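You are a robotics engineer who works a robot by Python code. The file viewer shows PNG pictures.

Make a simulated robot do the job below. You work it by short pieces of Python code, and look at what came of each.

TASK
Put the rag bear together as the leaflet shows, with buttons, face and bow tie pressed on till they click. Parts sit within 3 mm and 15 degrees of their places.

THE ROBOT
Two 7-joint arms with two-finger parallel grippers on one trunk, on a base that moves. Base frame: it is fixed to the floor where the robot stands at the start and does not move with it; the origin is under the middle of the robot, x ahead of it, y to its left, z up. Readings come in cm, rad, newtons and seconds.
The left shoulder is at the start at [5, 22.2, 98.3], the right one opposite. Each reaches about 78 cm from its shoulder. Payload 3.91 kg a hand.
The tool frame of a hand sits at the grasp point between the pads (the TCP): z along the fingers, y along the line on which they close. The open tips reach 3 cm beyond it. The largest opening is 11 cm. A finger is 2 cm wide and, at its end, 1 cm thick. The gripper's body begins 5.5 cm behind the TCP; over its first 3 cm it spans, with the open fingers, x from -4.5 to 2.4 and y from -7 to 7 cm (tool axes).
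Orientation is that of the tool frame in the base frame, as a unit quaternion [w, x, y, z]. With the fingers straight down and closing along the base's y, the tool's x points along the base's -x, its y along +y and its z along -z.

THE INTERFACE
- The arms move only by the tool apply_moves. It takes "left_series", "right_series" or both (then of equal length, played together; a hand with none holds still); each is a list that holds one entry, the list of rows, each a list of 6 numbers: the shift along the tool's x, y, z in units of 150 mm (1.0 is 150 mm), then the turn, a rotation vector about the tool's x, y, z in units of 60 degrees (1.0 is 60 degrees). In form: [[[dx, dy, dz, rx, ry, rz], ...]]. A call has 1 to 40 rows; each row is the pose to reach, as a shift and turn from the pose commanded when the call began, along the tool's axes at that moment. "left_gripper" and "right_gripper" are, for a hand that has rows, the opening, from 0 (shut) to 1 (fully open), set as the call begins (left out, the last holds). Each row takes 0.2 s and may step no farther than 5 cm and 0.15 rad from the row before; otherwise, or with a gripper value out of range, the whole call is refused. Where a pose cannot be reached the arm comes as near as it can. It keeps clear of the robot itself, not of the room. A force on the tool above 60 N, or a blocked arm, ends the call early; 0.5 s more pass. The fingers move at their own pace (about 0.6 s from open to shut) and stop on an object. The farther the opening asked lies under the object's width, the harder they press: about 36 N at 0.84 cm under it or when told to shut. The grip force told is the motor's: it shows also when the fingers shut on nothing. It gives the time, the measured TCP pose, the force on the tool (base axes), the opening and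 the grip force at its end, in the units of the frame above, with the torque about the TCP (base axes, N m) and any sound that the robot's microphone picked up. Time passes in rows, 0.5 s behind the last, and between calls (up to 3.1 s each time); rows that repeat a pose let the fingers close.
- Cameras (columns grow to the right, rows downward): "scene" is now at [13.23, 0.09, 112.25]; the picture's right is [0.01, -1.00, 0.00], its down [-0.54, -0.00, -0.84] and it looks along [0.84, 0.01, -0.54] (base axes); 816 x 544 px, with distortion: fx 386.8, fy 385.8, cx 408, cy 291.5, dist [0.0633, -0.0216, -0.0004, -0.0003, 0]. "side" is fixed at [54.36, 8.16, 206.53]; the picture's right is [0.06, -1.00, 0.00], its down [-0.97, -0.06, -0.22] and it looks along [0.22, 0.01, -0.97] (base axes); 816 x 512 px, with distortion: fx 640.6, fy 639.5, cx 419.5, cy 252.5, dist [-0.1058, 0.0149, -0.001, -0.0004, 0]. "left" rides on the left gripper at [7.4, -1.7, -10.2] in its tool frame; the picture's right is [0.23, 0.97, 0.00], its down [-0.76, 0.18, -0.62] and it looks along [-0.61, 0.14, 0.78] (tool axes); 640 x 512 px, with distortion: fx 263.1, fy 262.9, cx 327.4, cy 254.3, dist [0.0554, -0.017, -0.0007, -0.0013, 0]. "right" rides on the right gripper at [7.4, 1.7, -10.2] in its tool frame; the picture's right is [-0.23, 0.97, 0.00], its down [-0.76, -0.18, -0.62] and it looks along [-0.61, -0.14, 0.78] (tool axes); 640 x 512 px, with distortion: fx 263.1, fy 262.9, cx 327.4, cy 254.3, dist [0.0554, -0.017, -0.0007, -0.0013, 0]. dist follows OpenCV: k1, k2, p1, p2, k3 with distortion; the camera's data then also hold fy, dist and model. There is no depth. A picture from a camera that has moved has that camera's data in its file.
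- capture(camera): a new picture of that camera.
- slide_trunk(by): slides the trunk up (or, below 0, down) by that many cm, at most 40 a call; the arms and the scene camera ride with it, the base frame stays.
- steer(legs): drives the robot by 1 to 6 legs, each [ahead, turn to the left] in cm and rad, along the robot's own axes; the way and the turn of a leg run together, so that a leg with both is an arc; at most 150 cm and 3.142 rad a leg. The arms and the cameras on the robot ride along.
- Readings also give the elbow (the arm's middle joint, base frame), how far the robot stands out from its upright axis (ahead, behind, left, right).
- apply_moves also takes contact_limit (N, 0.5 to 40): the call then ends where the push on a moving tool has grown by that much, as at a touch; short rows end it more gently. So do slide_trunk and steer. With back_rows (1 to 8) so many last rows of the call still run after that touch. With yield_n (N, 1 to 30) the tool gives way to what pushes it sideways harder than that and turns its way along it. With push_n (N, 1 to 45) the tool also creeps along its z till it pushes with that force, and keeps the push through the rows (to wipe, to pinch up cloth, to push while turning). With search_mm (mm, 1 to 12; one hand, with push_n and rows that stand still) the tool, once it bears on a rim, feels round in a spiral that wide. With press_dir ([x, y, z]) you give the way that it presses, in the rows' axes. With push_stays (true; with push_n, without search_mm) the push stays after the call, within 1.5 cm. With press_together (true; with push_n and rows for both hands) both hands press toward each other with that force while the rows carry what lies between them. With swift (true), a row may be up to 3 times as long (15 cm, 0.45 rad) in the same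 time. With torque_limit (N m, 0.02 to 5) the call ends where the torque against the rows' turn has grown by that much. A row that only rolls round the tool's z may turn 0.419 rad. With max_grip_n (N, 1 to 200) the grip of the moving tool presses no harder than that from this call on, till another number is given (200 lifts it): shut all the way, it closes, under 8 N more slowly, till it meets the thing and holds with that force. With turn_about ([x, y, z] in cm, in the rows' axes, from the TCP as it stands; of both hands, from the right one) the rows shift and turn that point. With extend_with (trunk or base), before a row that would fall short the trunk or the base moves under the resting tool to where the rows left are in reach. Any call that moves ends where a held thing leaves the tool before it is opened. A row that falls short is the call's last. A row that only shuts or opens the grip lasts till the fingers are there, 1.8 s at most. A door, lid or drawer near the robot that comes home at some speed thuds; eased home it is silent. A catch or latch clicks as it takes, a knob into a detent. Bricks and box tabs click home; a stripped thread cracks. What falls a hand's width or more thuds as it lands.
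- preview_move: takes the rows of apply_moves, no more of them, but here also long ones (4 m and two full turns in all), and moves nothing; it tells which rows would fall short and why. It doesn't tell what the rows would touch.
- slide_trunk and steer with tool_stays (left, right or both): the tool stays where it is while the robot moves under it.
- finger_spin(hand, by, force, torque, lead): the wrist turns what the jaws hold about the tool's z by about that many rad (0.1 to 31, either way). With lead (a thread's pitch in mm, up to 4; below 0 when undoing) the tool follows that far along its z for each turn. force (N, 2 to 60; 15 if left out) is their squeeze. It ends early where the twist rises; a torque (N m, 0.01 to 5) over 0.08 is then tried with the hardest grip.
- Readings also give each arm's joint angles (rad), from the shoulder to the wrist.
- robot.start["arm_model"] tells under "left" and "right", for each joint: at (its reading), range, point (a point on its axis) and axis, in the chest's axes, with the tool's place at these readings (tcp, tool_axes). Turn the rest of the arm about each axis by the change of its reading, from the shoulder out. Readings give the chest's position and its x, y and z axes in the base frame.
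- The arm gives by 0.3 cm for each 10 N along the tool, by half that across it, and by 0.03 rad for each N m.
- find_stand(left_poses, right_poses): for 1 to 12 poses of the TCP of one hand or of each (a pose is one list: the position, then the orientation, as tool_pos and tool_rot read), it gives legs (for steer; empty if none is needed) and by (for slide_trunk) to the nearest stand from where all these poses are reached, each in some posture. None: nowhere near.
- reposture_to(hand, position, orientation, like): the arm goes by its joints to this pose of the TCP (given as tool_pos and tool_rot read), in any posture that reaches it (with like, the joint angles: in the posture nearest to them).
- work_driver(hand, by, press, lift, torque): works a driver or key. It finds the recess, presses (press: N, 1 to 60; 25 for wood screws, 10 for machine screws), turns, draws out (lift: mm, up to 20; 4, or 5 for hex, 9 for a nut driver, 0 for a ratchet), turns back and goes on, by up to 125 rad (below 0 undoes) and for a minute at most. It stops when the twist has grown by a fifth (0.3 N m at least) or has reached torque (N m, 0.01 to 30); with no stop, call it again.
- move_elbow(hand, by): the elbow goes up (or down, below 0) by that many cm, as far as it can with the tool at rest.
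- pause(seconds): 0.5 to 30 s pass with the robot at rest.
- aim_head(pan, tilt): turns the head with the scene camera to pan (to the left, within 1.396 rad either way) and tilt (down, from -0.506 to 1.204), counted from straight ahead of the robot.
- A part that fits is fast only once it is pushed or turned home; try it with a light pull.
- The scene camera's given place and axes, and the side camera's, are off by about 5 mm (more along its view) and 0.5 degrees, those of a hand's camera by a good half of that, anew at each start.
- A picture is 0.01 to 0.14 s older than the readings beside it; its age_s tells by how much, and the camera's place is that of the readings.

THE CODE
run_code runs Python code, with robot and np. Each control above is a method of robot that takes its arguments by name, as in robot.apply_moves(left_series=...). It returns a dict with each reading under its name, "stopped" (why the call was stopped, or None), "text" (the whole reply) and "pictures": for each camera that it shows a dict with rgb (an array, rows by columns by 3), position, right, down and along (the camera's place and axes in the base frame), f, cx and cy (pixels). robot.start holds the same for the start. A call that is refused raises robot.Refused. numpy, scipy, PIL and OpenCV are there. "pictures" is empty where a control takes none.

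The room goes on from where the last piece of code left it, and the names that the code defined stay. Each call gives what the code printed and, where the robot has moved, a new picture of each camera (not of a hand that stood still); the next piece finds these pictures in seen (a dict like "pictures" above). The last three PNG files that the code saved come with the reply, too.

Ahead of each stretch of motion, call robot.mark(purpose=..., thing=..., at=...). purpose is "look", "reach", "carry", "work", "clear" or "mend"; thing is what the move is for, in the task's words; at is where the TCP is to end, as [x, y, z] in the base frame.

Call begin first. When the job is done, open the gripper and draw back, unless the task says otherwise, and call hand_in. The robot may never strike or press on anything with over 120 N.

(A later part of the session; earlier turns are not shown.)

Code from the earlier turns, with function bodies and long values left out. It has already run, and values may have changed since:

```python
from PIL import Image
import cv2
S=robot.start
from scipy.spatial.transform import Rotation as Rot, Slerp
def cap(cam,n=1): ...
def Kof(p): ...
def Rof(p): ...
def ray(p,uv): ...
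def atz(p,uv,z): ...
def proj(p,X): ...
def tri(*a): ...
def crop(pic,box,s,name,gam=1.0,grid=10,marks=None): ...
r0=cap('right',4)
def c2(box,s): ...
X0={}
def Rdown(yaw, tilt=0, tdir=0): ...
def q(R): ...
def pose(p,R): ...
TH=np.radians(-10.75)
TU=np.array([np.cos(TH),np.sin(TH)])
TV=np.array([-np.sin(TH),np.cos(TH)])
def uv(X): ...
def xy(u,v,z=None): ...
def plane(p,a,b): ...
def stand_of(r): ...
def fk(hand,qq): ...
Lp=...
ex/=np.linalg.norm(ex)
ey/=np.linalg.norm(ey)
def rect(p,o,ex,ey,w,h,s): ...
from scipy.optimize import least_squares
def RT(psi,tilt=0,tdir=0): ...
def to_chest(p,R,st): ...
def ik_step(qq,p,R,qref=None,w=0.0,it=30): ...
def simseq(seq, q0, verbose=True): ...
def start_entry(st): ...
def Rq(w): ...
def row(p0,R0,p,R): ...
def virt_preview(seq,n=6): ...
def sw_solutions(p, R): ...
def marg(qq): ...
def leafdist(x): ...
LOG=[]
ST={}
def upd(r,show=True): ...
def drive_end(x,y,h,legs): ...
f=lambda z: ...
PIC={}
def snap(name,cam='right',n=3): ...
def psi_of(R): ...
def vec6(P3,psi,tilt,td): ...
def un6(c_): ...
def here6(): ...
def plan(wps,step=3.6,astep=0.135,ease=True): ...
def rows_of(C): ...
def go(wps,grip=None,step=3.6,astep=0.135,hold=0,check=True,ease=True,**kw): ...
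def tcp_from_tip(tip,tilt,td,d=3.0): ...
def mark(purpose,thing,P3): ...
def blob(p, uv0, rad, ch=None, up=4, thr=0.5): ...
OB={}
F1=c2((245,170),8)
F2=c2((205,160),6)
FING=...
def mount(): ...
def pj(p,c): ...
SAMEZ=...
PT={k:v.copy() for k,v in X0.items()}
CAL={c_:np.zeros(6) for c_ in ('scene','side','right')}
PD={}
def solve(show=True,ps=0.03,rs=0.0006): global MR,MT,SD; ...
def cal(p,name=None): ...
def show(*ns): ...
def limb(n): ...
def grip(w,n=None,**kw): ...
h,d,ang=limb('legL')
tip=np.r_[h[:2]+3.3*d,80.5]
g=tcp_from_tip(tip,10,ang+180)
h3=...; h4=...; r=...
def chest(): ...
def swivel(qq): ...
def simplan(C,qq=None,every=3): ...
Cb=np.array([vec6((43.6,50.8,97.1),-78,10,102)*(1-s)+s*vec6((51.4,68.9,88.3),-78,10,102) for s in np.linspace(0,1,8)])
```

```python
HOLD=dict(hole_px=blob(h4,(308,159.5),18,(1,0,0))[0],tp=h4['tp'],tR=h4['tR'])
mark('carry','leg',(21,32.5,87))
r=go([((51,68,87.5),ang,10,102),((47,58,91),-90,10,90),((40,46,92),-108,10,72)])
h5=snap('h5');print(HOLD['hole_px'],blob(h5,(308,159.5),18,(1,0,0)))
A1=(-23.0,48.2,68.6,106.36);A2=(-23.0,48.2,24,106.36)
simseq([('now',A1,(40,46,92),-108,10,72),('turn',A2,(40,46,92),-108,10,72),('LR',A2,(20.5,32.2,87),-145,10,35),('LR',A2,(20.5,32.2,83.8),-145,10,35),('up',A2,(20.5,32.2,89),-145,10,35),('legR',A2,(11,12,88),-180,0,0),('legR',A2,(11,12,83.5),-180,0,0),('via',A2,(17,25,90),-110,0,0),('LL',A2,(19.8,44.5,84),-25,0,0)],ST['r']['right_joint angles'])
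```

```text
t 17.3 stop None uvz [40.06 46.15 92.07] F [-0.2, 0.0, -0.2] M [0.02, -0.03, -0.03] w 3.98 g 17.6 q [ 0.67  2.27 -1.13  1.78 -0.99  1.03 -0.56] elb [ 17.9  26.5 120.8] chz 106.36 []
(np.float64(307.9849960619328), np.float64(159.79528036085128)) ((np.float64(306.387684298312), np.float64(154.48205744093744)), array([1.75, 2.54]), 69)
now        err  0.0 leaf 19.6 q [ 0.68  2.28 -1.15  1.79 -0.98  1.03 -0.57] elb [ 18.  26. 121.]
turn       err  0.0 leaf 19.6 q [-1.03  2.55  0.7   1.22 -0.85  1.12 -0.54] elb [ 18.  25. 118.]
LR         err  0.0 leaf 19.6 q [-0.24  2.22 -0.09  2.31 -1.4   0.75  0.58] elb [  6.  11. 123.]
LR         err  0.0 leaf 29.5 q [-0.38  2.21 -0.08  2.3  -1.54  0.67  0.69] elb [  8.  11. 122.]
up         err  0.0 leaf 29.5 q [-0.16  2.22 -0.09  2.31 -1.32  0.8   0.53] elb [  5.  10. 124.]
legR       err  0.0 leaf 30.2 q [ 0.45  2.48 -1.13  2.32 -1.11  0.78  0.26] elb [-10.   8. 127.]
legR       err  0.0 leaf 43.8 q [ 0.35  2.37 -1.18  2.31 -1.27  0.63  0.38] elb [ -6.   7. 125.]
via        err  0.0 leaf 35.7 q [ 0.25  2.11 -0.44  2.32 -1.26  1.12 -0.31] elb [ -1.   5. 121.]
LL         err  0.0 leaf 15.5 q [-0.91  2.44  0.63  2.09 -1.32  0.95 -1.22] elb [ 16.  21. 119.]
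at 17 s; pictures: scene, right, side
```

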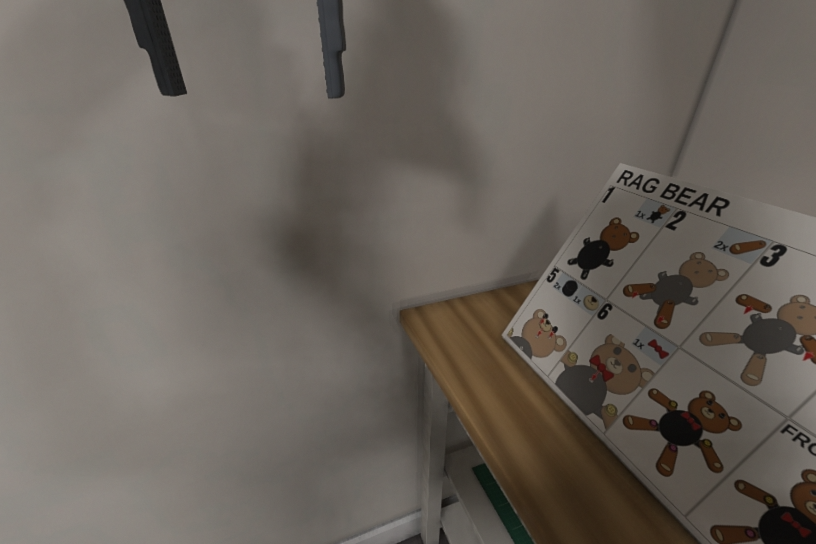

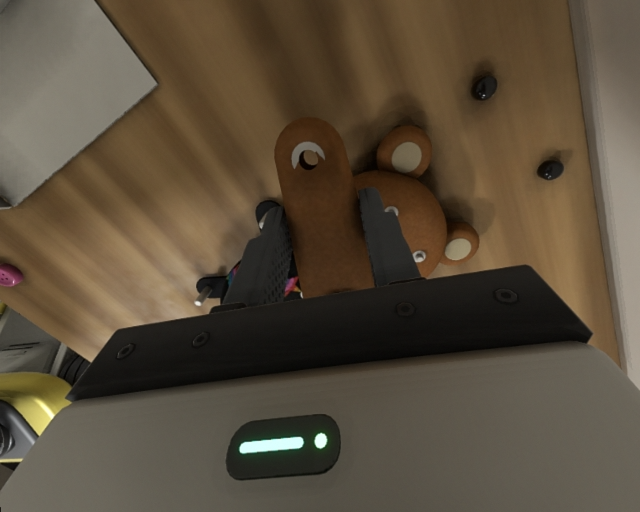

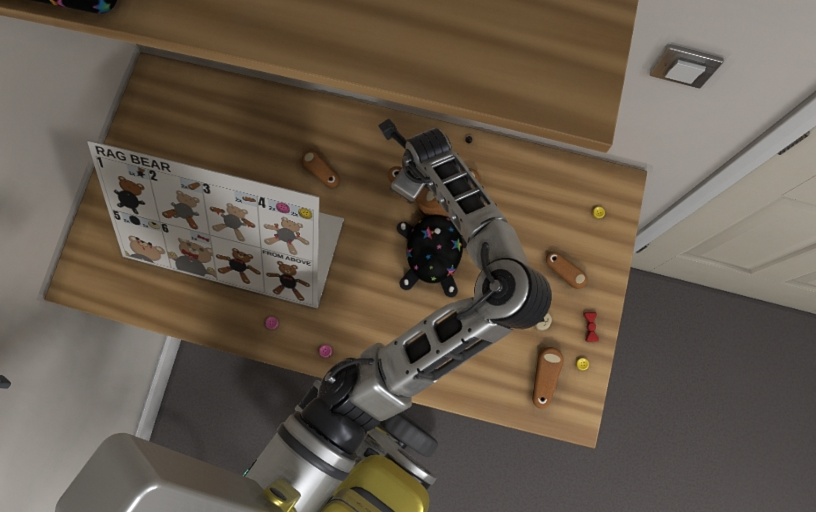

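```python
def at_sw(sw,qq=None):
    qq=np.array(ST['r']['right_joint angles'] if qq is None else qq);t,Rm,_,_=fk('right',qq)
    so=[x for s_,x in sw_solutions(t,Rot.from_matrix(Rm)) if s_==sw and marg(x)>0];return min(so,key=lambda x:np.abs(x-qq).sum())
rest=[('LR',A2,(20.5,32.2,87),-145,10,35),('LR',A2,(20.5,32.2,83.8),-145,10,35),('up',A2,(20.5,32.2,89),-145,10,35),('legR',A2,(11,12,88),-180,0,0),('legR',A2,(11,12,83.5),-180,0,0),('via',A2,(17,25,90),-110,0,0),('LL',A2,(19.8,44.5,84),-25,0,0),
 ('via',A2,(35,48,92),-80,15,60),('armL',A2,(40,65,83.3),-120,28,60),('AL',A2,(33,48,84),-65,28,115),('armR',A2,(33,13,83.5),-118,0,0),('AR',A2,(34,30,84),-105,0,0),('k2',A2,(5.7,54.9,83.3),-105,0,0),('LR',A2,(23.5,34,86),-105,0,0),('k1',A2,(8.3,66.8,83.3),-105,0,0)]
for sw in (80,90):
    qq=at_sw(sw);print(sw)
    simseq([('now',A1,(40,46,92),-108,10,72),('turn',A2,(40,46,92),-108,10,72)]+rest,qq)
crop(h5,(280,130,340,185),16,'a.png',0.6)
```

```text
80
now        err  0.0 leaf 19.6 q [ 1.2   2.16 -1.28  1.79 -1.3   1.34 -0.42] elb [ 19.  23. 112.]
turn       err  0.0 leaf 19.6 q [ 1.38  0.7  -1.07  1.22 -1.78  1.71 -0.38] elb [ 19.  23. 103.]
LR         err  0.0 leaf 19.6 q [ 0.99  1.52 -1.01  2.31 -1.7   1.43  0.6 ] elb [  6.   4. 106.]
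LR         err  0.0 leaf 29.5 q [ 0.93  1.51 -1.07  2.3  -1.79  1.35  0.61] elb [  6.   4. 105.]
up         err  0.0 leaf 29.5 q [ 1.04  1.52 -0.97  2.31 -1.64  1.49  0.6 ] elb [  6.   4. 106.]
legR       err  0.0 leaf 30.2 q [ 1.03  2.32 -1.31  2.32 -1.4   1.22  0.43] elb [-14.   2. 117.]
legR       err  0.0 leaf 43.8 q [ 1.    2.25 -1.46  2.31 -1.53  1.09  0.49] elb [-13.   2. 116.]
via        err  0.0 leaf 35.7 q [ 1.04  1.76 -0.99  2.32 -1.46  1.55 -0.22] elb [ -0.   2. 109.]
LL         err  0.0 leaf 15.5 q [ 1.09  0.93 -1.12  2.09 -1.79  1.75 -1.21] elb [16. 16. 98.]
via        err  0.0 leaf 14.9 q [ 1.25  0.78 -0.95  1.57 -1.83  1.68 -0.66] elb [ 18.  21. 100.]
armL       err  0.0 leaf  8.6 q [ 1.18  0.3  -0.98  1.03 -2.11  1.25 -0.07] elb [18. 34. 96.]
AL         err  0.0 leaf  8.7 q [ 1.01  0.77 -0.85  1.39 -1.57  1.57 -1.12] elb [17. 20. 96.]
armR       err  0.0 leaf 21.3 q [ 0.76  1.51 -0.84  1.49 -1.61  1.49 -0.7 ] elb [  6.   4. 105.]
AR         err  0.0 leaf 29.5 q [ 0.95  1.12 -0.85  1.61 -1.82  1.72 -0.52] elb [13. 11. 99.]
k2         err  0.0 leaf 15.5 q [ 0.97  0.4  -1.17  2.23 -1.95  2.    0.74] elb [16. 30. 91.]
LR         err  0.0 leaf 17.0 q [ 0.89  1.23 -0.83  2.08 -1.72  1.74 -0.14] elb [ 11.   9. 100.]
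k1         err  0.0 leaf 11.5 q [ 1.09  0.08 -1.21  1.73 -2.03  1.93  0.58] elb [15. 40. 93.]
90
now        err  0.0 leaf 19.6 q [ 1.44  2.13 -1.37  1.79 -1.42  1.48 -0.39] elb [ 19.  22. 109.]
turn       err  0.0 leaf 19.6 q [ 1.51  0.74 -1.3   1.22 -1.63  1.6  -0.37] elb [ 19.  22. 105.]
LR         err  0.0 leaf 19.6 q [ 1.3   1.53 -1.32  2.31 -1.69  1.42  0.6 ] elb [  6.   4. 106.]
LR         err  0.0 leaf 29.5 q [ 1.24  1.52 -1.38  2.3  -1.78  1.33  0.61] elb [  6.   4. 106.]
up         err  0.0 leaf 29.5 q [ 1.34  1.53 -1.28  2.31 -1.64  1.48  0.6 ] elb [  6.   4. 106.]
legR       err  0.0 leaf 30.2 q [ 1.31  2.28 -1.43  2.32 -1.48  1.42  0.46] elb [-15.   1. 111.]
legR       err  0.0 leaf 43.8 q [ 1.3   2.24 -1.6   2.31 -1.61  1.28  0.49] elb [-14.   1. 111.]
via        err  0.0 leaf 35.7 q [ 1.36  1.74 -1.27  2.32 -1.48  1.61 -0.21] elb [  0.   2. 108.]
LL         err  0.0 leaf 15.5 q [ 1.31  0.97 -1.39  2.09 -1.71  1.62 -1.18] elb [ 17.  16. 102.]
via        err  0.0 leaf 14.9 q [ 1.43  0.84 -1.23  1.57 -1.69  1.54 -0.63] elb [ 18.  19. 104.]
armL       err  0.0 leaf  8.6 q [ 1.29  0.35 -1.24  1.03 -1.91  1.14 -0.01] elb [19. 33. 99.]
AL         err  0.0 leaf  8.7 q [ 1.17  0.84 -1.12  1.39 -1.42  1.44 -1.12] elb [17. 19. 99.]
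armR       err  0.0 leaf 21.3 q [ 1.08  1.52 -1.18  1.49 -1.59  1.47 -0.7 ] elb [  6.   4. 105.]
AR         err  0.0 leaf 29.5 q [ 1.18  1.18 -1.17  1.61 -1.72  1.61 -0.5 ] elb [ 13.  10. 102.]
k2         err  0.0 leaf 15.5 q [ 1.16  0.46 -1.34  2.23 -1.85  1.82  0.8 ] elb [18. 30. 96.]
LR         err  0.0 leaf 17.0 q [ 1.15  1.29 -1.14  2.08 -1.66  1.65 -0.13] elb [ 11.   8. 103.]
k1         err  0.0 leaf 11.7 q [ 1.23  0.12 -1.36  1.73 -1.88  1.78  0.64] elb [17. 40. 97.]
at 17 s; pictures: a.png
```

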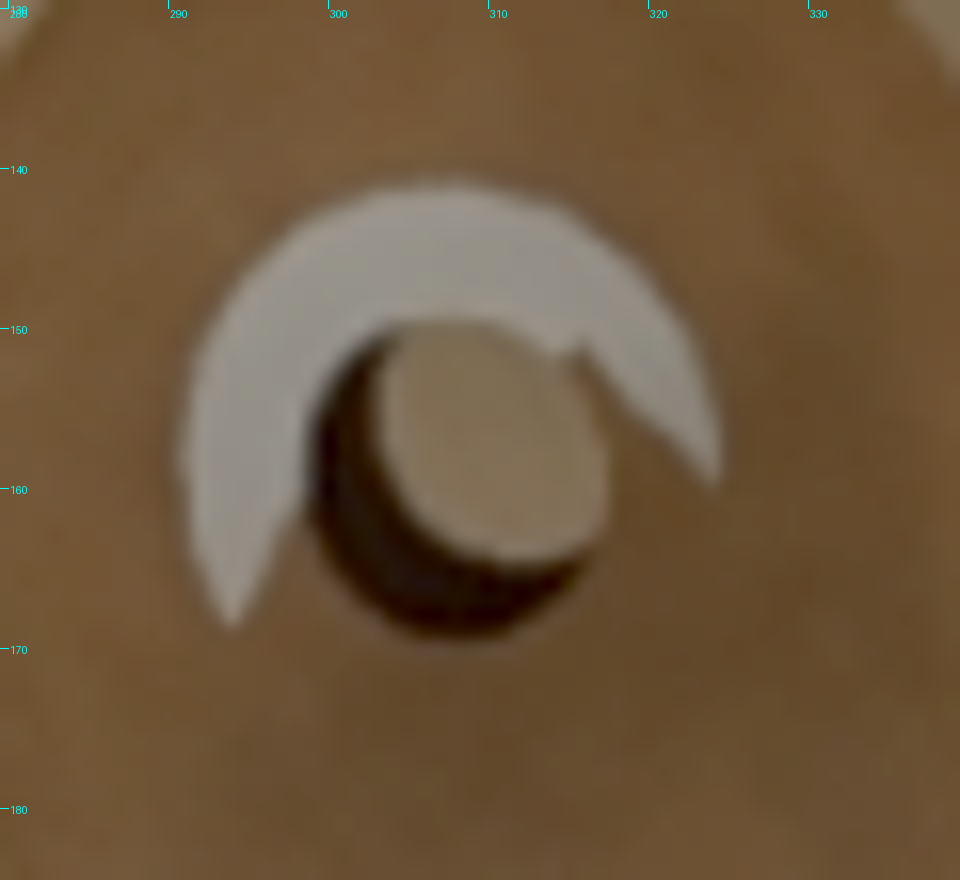

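```python
mark('carry','leg',(21,32.5,87))
upd(robot.move_elbow(hand='right',by=-14))
r=upd(robot.steer(legs=[[0,float(np.radians(24-68.6))]],tool_stays='right'))
b_=r['robot x, y, heading'];print(uv(b_[:2]),np.degrees(b_[2]-TH),swivel(r['right_joint angles']))
h6=snap('h6')
mk=lambda p,ns:proj(cal(p),[PT[n] for n in ns])
ns=['eyeL','eyeR','earL','earR','sER','pLL','lf','k2']
crop(h5,(370,60,590,280),5,'a.png',0.7,marks=mk(h5,ns));crop(h5,(140,250,260,320),8,'b.png',0.7,marks=mk(h5,ns))
```

```text
t 19.1 stop None uvz [40.08 46.08 92.13] F [0.1, 0.7, 0.0] M [-0.01, 0.02, 0.02] w 3.98 g 17.3 q [ 1.54  2.1  -1.42  1.78 -1.47  1.53 -0.38] elb [ 19.   22.2 107.2] chz 106.6 []
t 26.2 stop None uvz [40.03 45.95 92.09] F [-0.5, 0.5, 0.4] M [-0.03, 0.0, 0.03] w 3.98 g 17.7 q [ 1.55  0.73 -1.39  1.2  -1.58  1.56 -0.37] elb [ 19.1  22.3 106.5] chz 106.86 []
[-23.276  47.97 ] 23.928029288008936 99
at 26 s; pictures: scene, left, side, a.png, b.png
```

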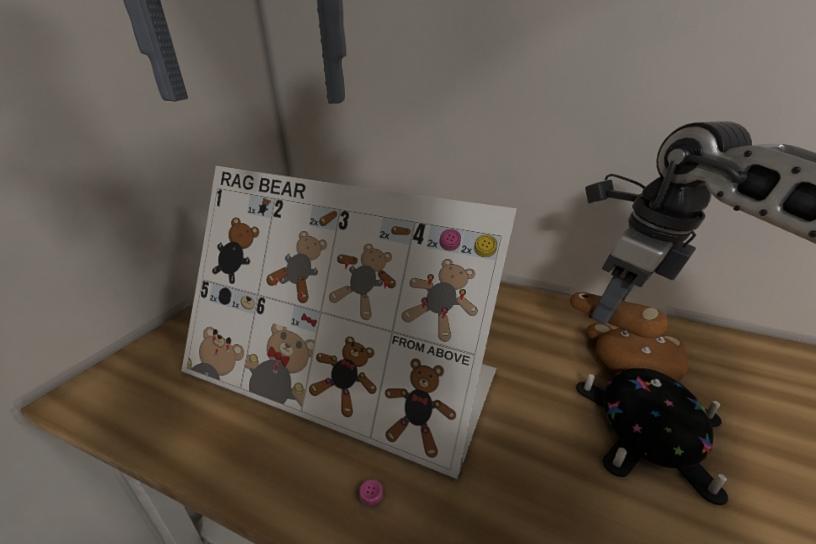

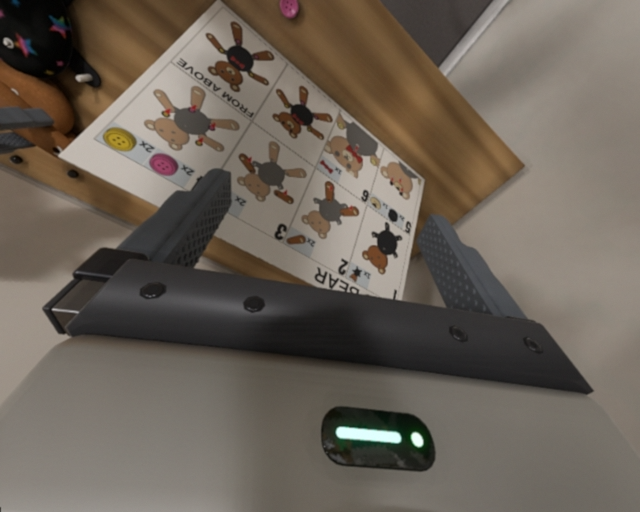

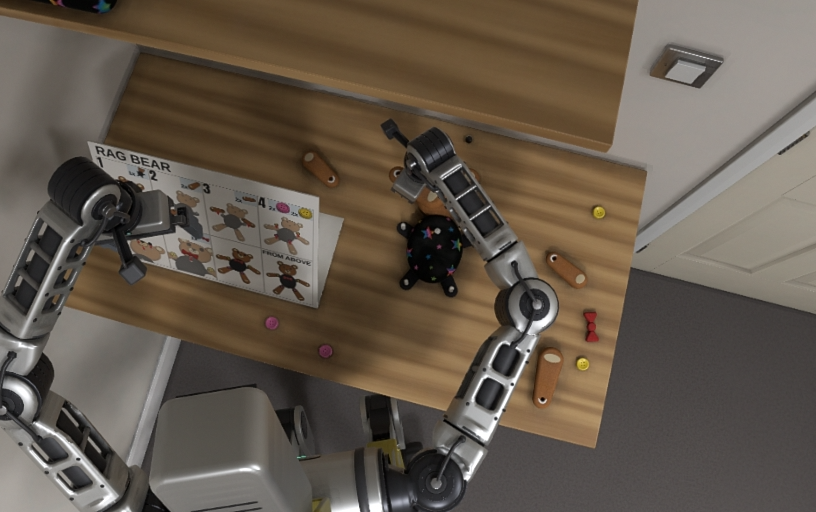

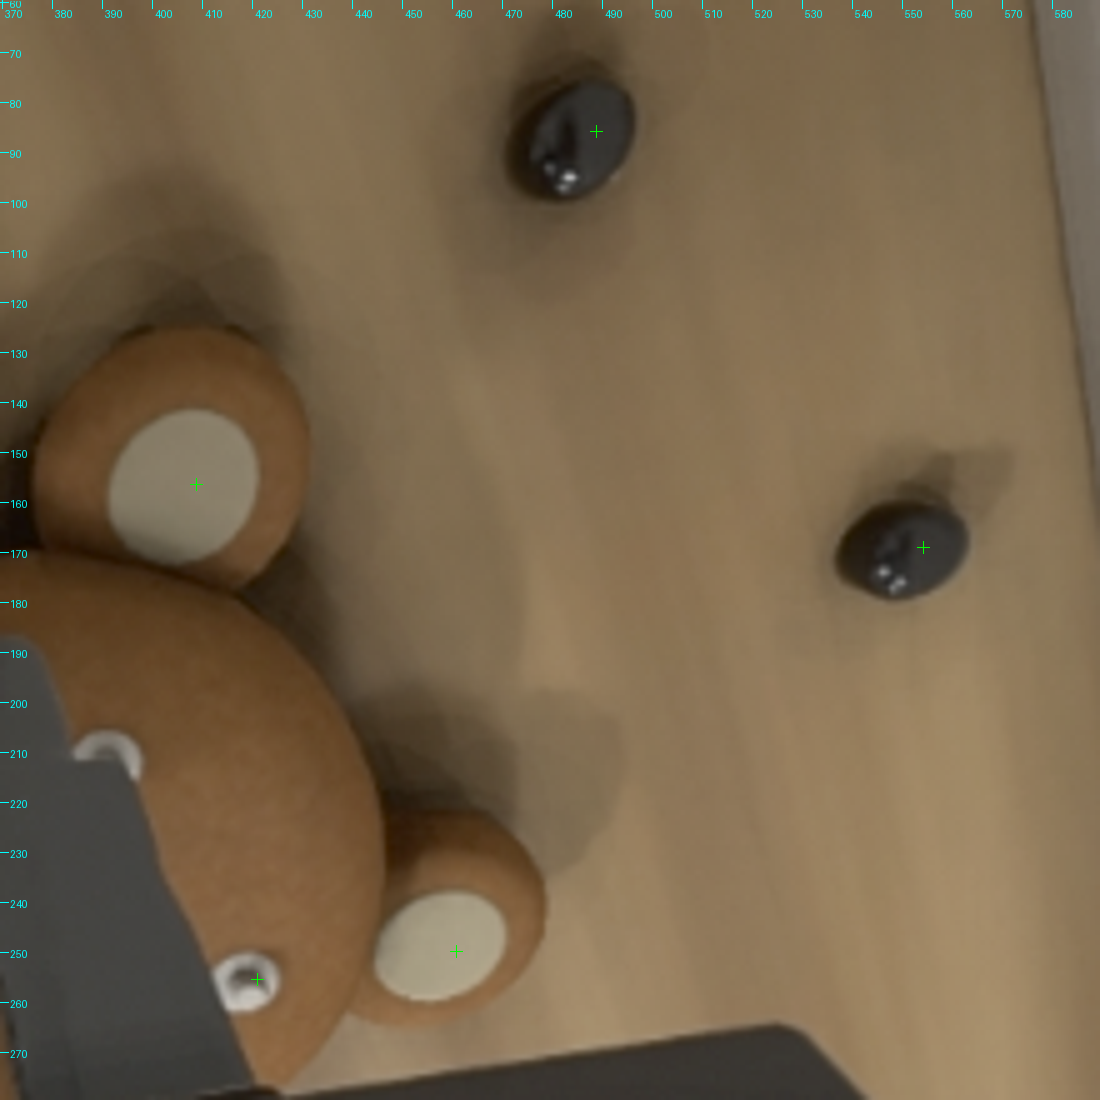

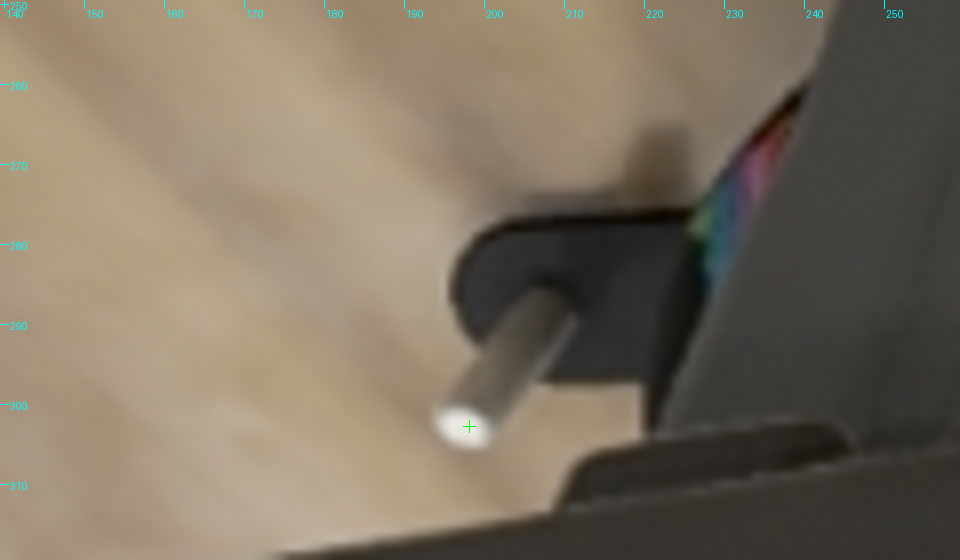

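```python
sc2=snap('sc2','scene',4)
mark('look','bear',uv(ST['p']))
upd(robot.aim_head(pan=-0.75,tilt=0.78))
sc3=snap('sc3','scene',6)
E=c2((370,60),5)
for k,x,rad in [('earL',(406,156),22),('earR',(457.5,248),19)]:
    b_=blob(h5,x,rad);print(k,b_);OB[('h5',k)]=(b_[0],.5)
OB[('h5','eyeL')]=(E(571,140),.8);OB[('h5','eyeR')]=(E(903,551),.8);OB[('h5','sER')]=(E(245,982),.6);OB[('h5','pLL')]=(c2((140,250),8)(463,428),.5);OB[('h5','lf')]=((158,85),.8)
solve(ps=0.08,rs=0.002)
im=rect(cal(sc2),PT['lf']*0+Lp[2]-ex*23-ey*15,ex,ey,24,16,50);Image.fromarray((255*(im/255.)**.6).astype(np.uint8)).save('a.png')
crop(sc3,(340,190,500,350),8,'b.png',0.6,marks=mk(sc3,list(SD)))
```

```text
t 27.7 stop None uvz [40.02 45.94 92.07] F [-0.3, 0.6, 0.4] M [0.0, -0.01, 0.01] w 3.98 g 17.3 q [ 1.55  0.73 -1.39  1.2  -1.58  1.56 -0.37] elb [ 19.1  22.3 106.5] chz 106.86 []
earL ((np.float64(406.6056876702292), np.float64(156.44918622151303)), array([2.  , 2.24]), 30)
earR ((np.float64(457.779545760512), np.float64(249.2376136094577)), array([2.11, 2.17]), 124)
{'scene': array([-0.08,  0.44, -0.81,  0.26,  0.08,  0.25]), 'side': array([ 0.18, -0.07,  0.43,  0.15,  0.13, -0.09]), 'right': array([ 0.08,  0.05, -0.08,  0.02,  0.11, -0.23])} fing [0.98 3.   0.05] 1.3
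big: [('sc0', 'earR', [-1.2, 0.2])]
at 28 s; pictures: scene, side, a.png, b.png
```

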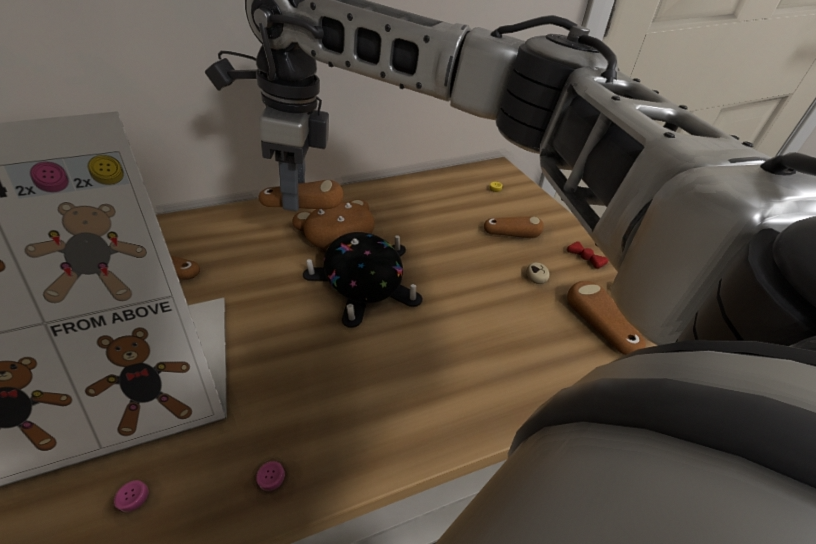

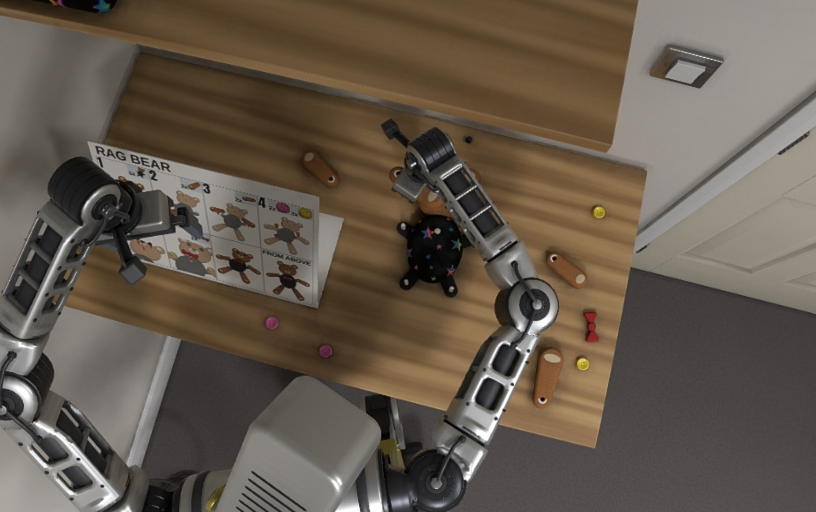

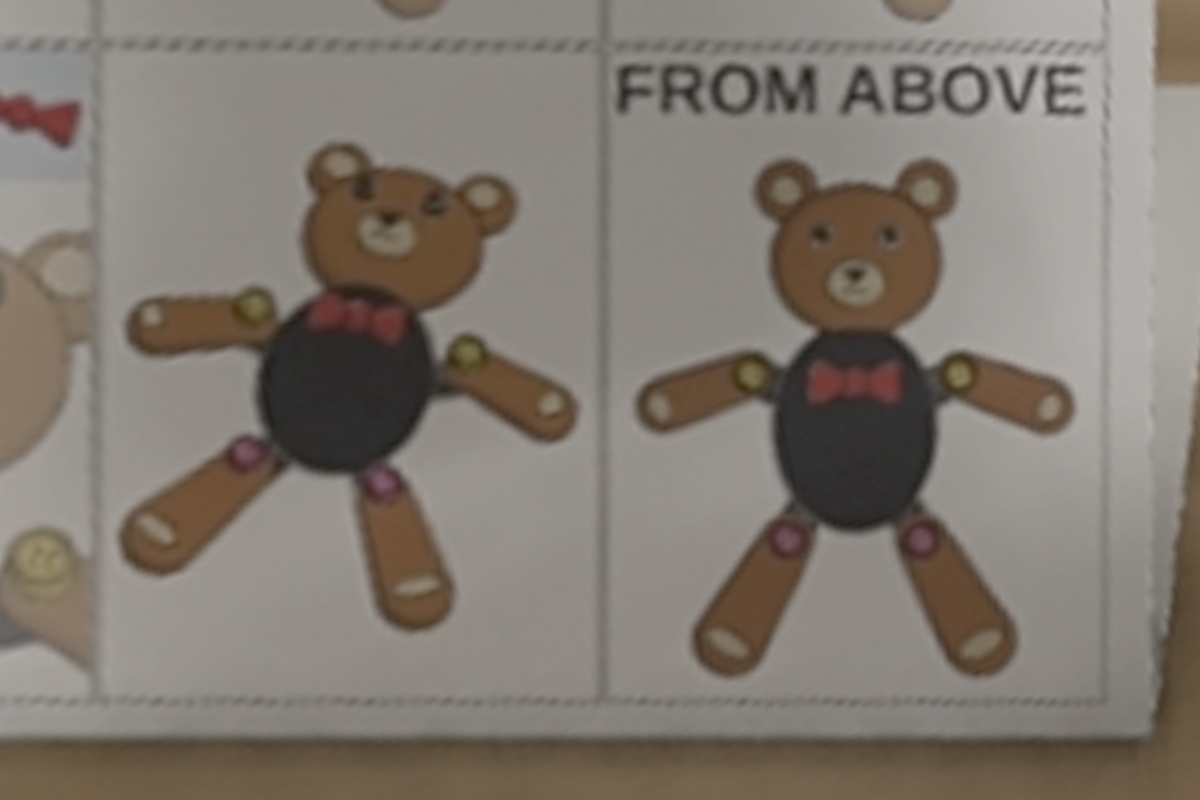

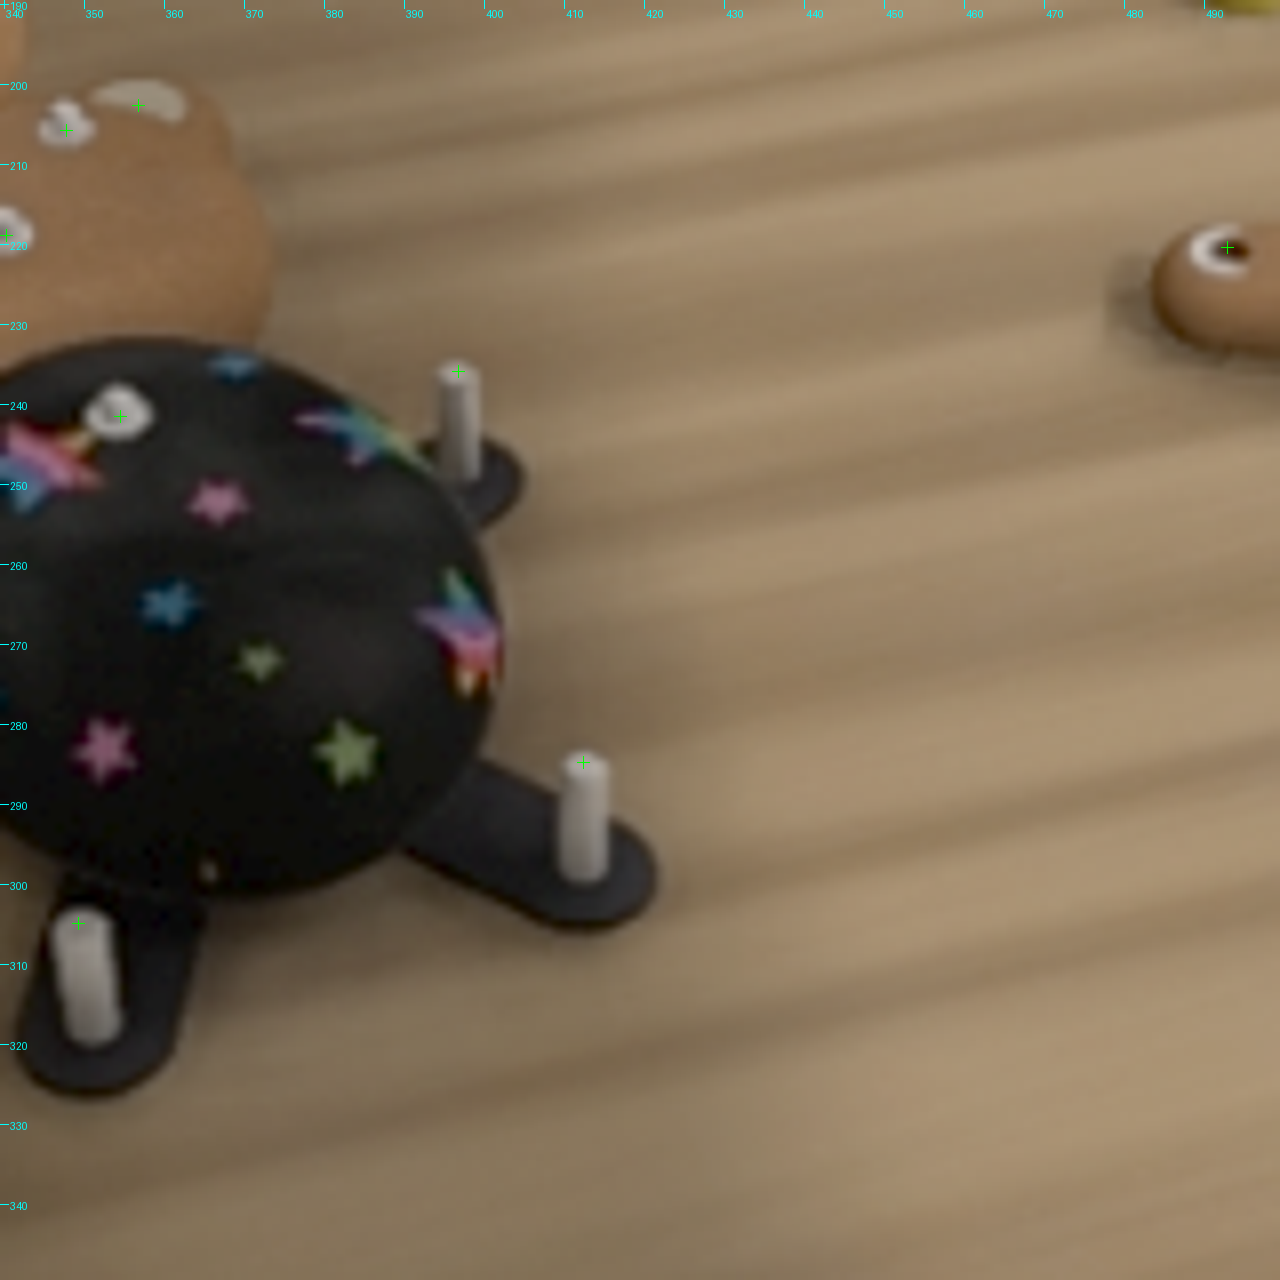

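```python
G=c2((340,190),8)
for k,x in dict(pAR=G(458,374),pLR=G(586,767),pLL=G(82,925),sBow=G(119,415),sER=G(66,130),armR_h=G(1231,249)).items(): OB[('sc3',k)]=(x,.5)
for k,x,rad,ch in [('armR_p',(535,220),10,None),('legR_p',(588,289),17,None)]:
    b_=blob(sc3,x,rad,ch);print(k,b_);OB[('sc3',k)]=(b_[0],.5)
solve(ps=0.08,rs=0.002);show('pLL','pLR','pAL','pAR','legL_h','sBow','sNose','sEL','sER','earL','earR','tFR')
c4=cal(h4);c3=cal(h3,'h3')
# hole in the camera frame
Hw=atz(c3,HOLD['hole_px'],PT['legL_h'][2]);print('hole top',uv(Hw),'vertical bottom px',proj(c3,[Hw,Hw-[0,0,1.9]]))
Hb=atz(c3,(311.4,156.1),Hw[2]-1.9);ax=Hw-Hb;ax/=np.linalg.norm(ax);print('axis in table frame',ax[:2]@TU,ax[:2]@TV,'along limb',np.degrees(ax[:2]@(d[0]*TU+d[1]*TV)),'across',np.degrees(ax[:2]@(-d[1]*TU+d[0]*TV)))
print(psi_of(h4['tR']))
im=rect(cal(h5,'h5'),np.r_[PT['pLL'][:2]+[1.5,1.5],PT['pLL'][2]],np.array([0,-1,0]),np.array([-1,0,0]),3,3,150);Image.fromarray(im).save('a.png')
crop(sc3,(100,440,300,525),6,'b.png',0.6,marks=mk(sc3,list(SD)));crop(sc3,(480,170,650,360),7,'c.png',0.6,marks=mk(sc3,list(SD)))
```

```text
armR_p ((np.float64(534.2281912099022), np.float64(219.74842529825824)), array([1.45, 2.05]), 50)
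legR_p ((np.float64(588.9712472748265), np.float64(288.7879772170014)), array([1.56, 3.19]), 169)
{'scene': array([-0.11,  0.44, -0.78,  0.27,  0.07,  0.26]), 'side': array([ 0.18, -0.06,  0.43,  0.15,  0.13, -0.08]), 'right': array([ 0.08,  0.05, -0.09,  0.01,  0.12, -0.23])} fing [0.98 3.   0.05] 1.3
big: [('sc0', 'earR', [-1.2, 0.2])]
pLL [22.72 43.01 82.77] [0.1  0.08 0.16]
pLR [23.5  34.05 82.77] [0.12 0.1  0.17]
pAL [33.66 46.48 82.77] [0.1  0.09 0.17]
pAR [34.84 32.57 82.77] [0.13 0.1  0.17]
legL_h [50.91 72.51 81.85] [0.07 0.08 0.17]
sBow [33.67 39.48 84.31] [0.09 0.08 0.17]
sNose [40.42 40.12 84.09] [0.09 0.09 0.18]
sEL [43.4  42.7  84.07] [0.09 0.08 0.17]
sER [43.84 38.1  84.07] [0.08 0.08 0.16]
earL [46.22 45.37 82.33] [0.07 0.08 0.18]
earR [47.05 35.91 82.33] [0.08 0.1  0.18]
tFR [ 0.66 -0.32 79.85] [0.19 0.16 0.22]
hole top [51.048 72.562 81.853] vertical bottom px [[307.985 159.795]
 [311.586 153.975]]
axis in table frame 0.007241094407848933 0.05546236437410412 along limb -3.0151203299628833 across 1.0859710216170742
(np.float64(-77.37961547224076), np.float64(10.299809974601535), np.float64(101.23405371709234))
at 28 s; pictures: a.png, b.png, c.png
```

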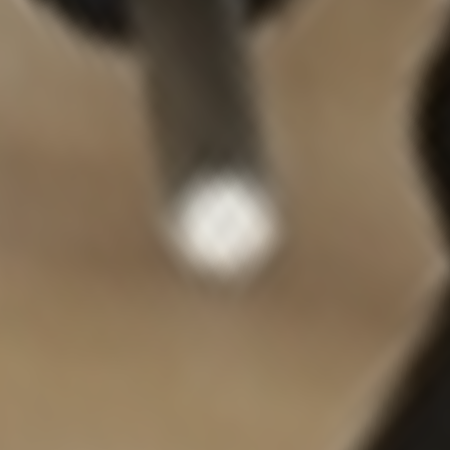

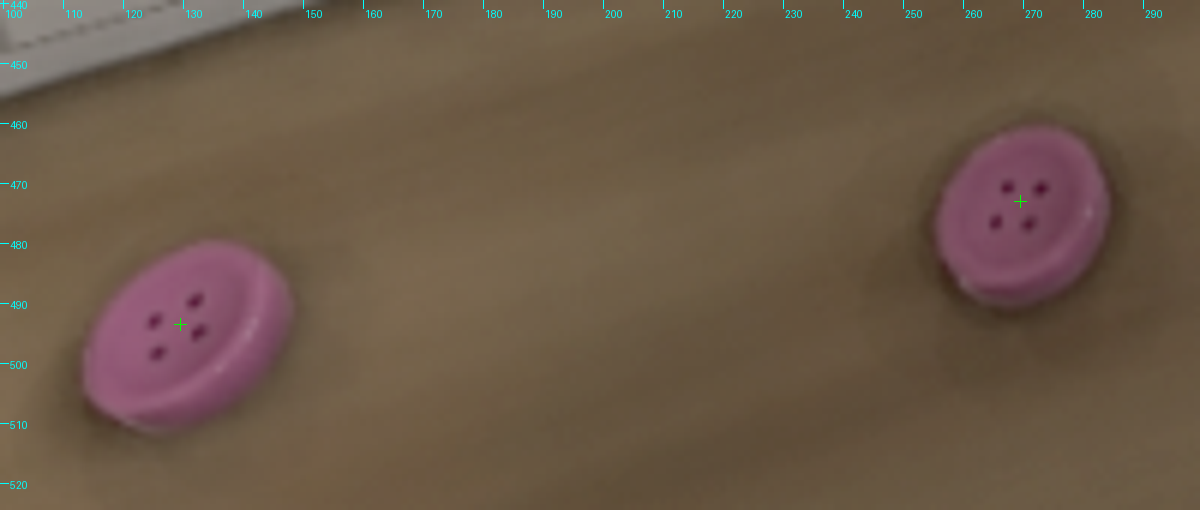

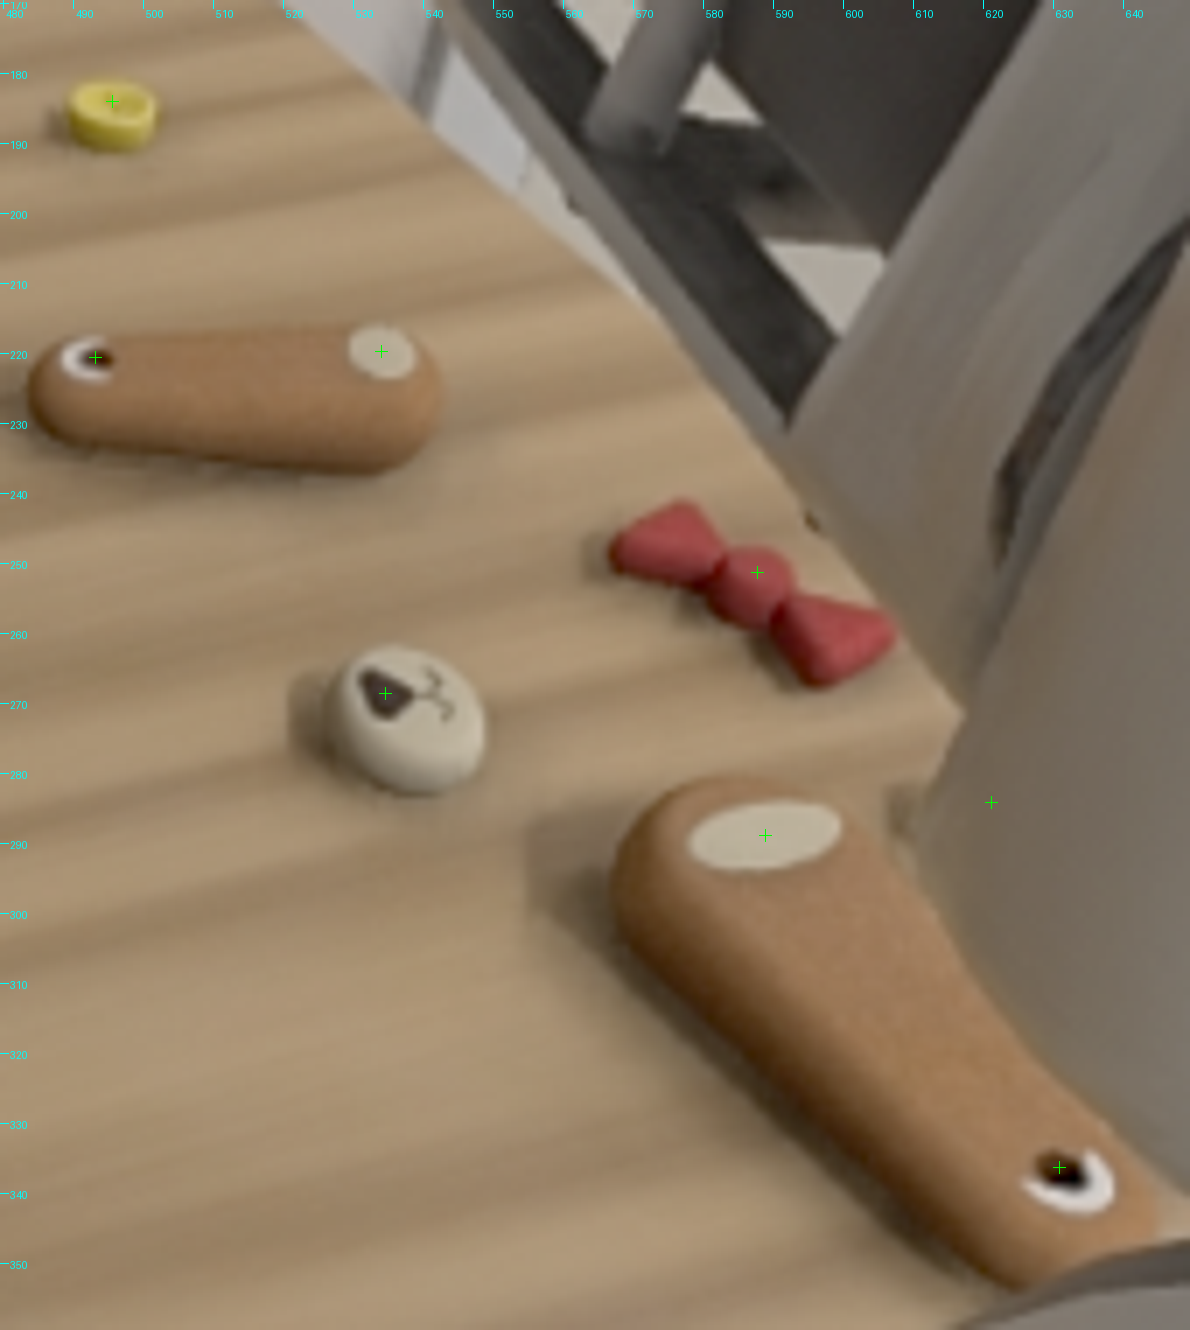

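```python
def cam2tool(c):
    d_=CAL['right'];return MT+MR.apply(d_[:3]+cv2.Rodrigues(d_[3:])[0]@np.array(c))
def w2cam(pc,X): return (np.array(X)-pc['position'])@Rof(pc)
def tool_px(T):
    d_=CAL['right'];return pj(r0,((np.atleast_2d(T)-MT)@MR.as_matrix()-d_[:3])@cv2.Rodrigues(d_[3:])[0])
def place_pose(Ptool,target,psi,tilt,td): return uv(np.array(target)-RT(psi,tilt,td).apply(Ptool))
Hb_t=cam2tool(w2cam(c3,Hb));Ht_t=cam2tool(w2cam(c3,Hw));print(Hb_t,Ht_t)
ORI=(-144.8,13.0,35.2)
print('axis after',np.degrees(RT(*ORI).apply(Ht_t-Hb_t)/1.9))
g=place_pose(Hb_t,PT['pLR']+[0,0,0.6],*ORI);print(g)
mark('carry','leg',g-[0,0,3.1])
r=go([((24,34.5,90.5),-140,12.5,40),(g,)+ORI],step=3.2)
h7=snap('h7');sc4=snap('sc4','scene',4)
crop(h7,(270,115,350,195),12,'a.png',0.6,marks=np.r_[tool_px([Hb_t,Ht_t]),mk(h7,['pLR'])])
crop(sc4,(370,220,490,330),9,'b.png',0.6,marks=proj(cal(sc4),[ST['p']+ST['R'].apply(x) for x in (Hb_t,Ht_t)]+[PT['pLR']]))
```

```text
[ 2.887 -0.014  4.116] [3.327 0.03  2.265]
axis after [ 0.879 -1.054 57.369]
[20.45  31.885 86.734]
t 30.3 stop stopped in row 10 (right hand): the held thing left the tool; the commanded pose is now the measured one uvz [20.54 32.07 86.7 ] F [-0.5, 0.6, 0.1] M [0.01, 0.04, -0.01] w 2.0 g 0.0 q [ 1.33  1.56 -1.39  2.34 -1.75  1.34  0.6 ] elb [  4.7   3.6 106.6] chz 106.86 []
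at 31 s; pictures: scene, right, side, a.png, b.png
```

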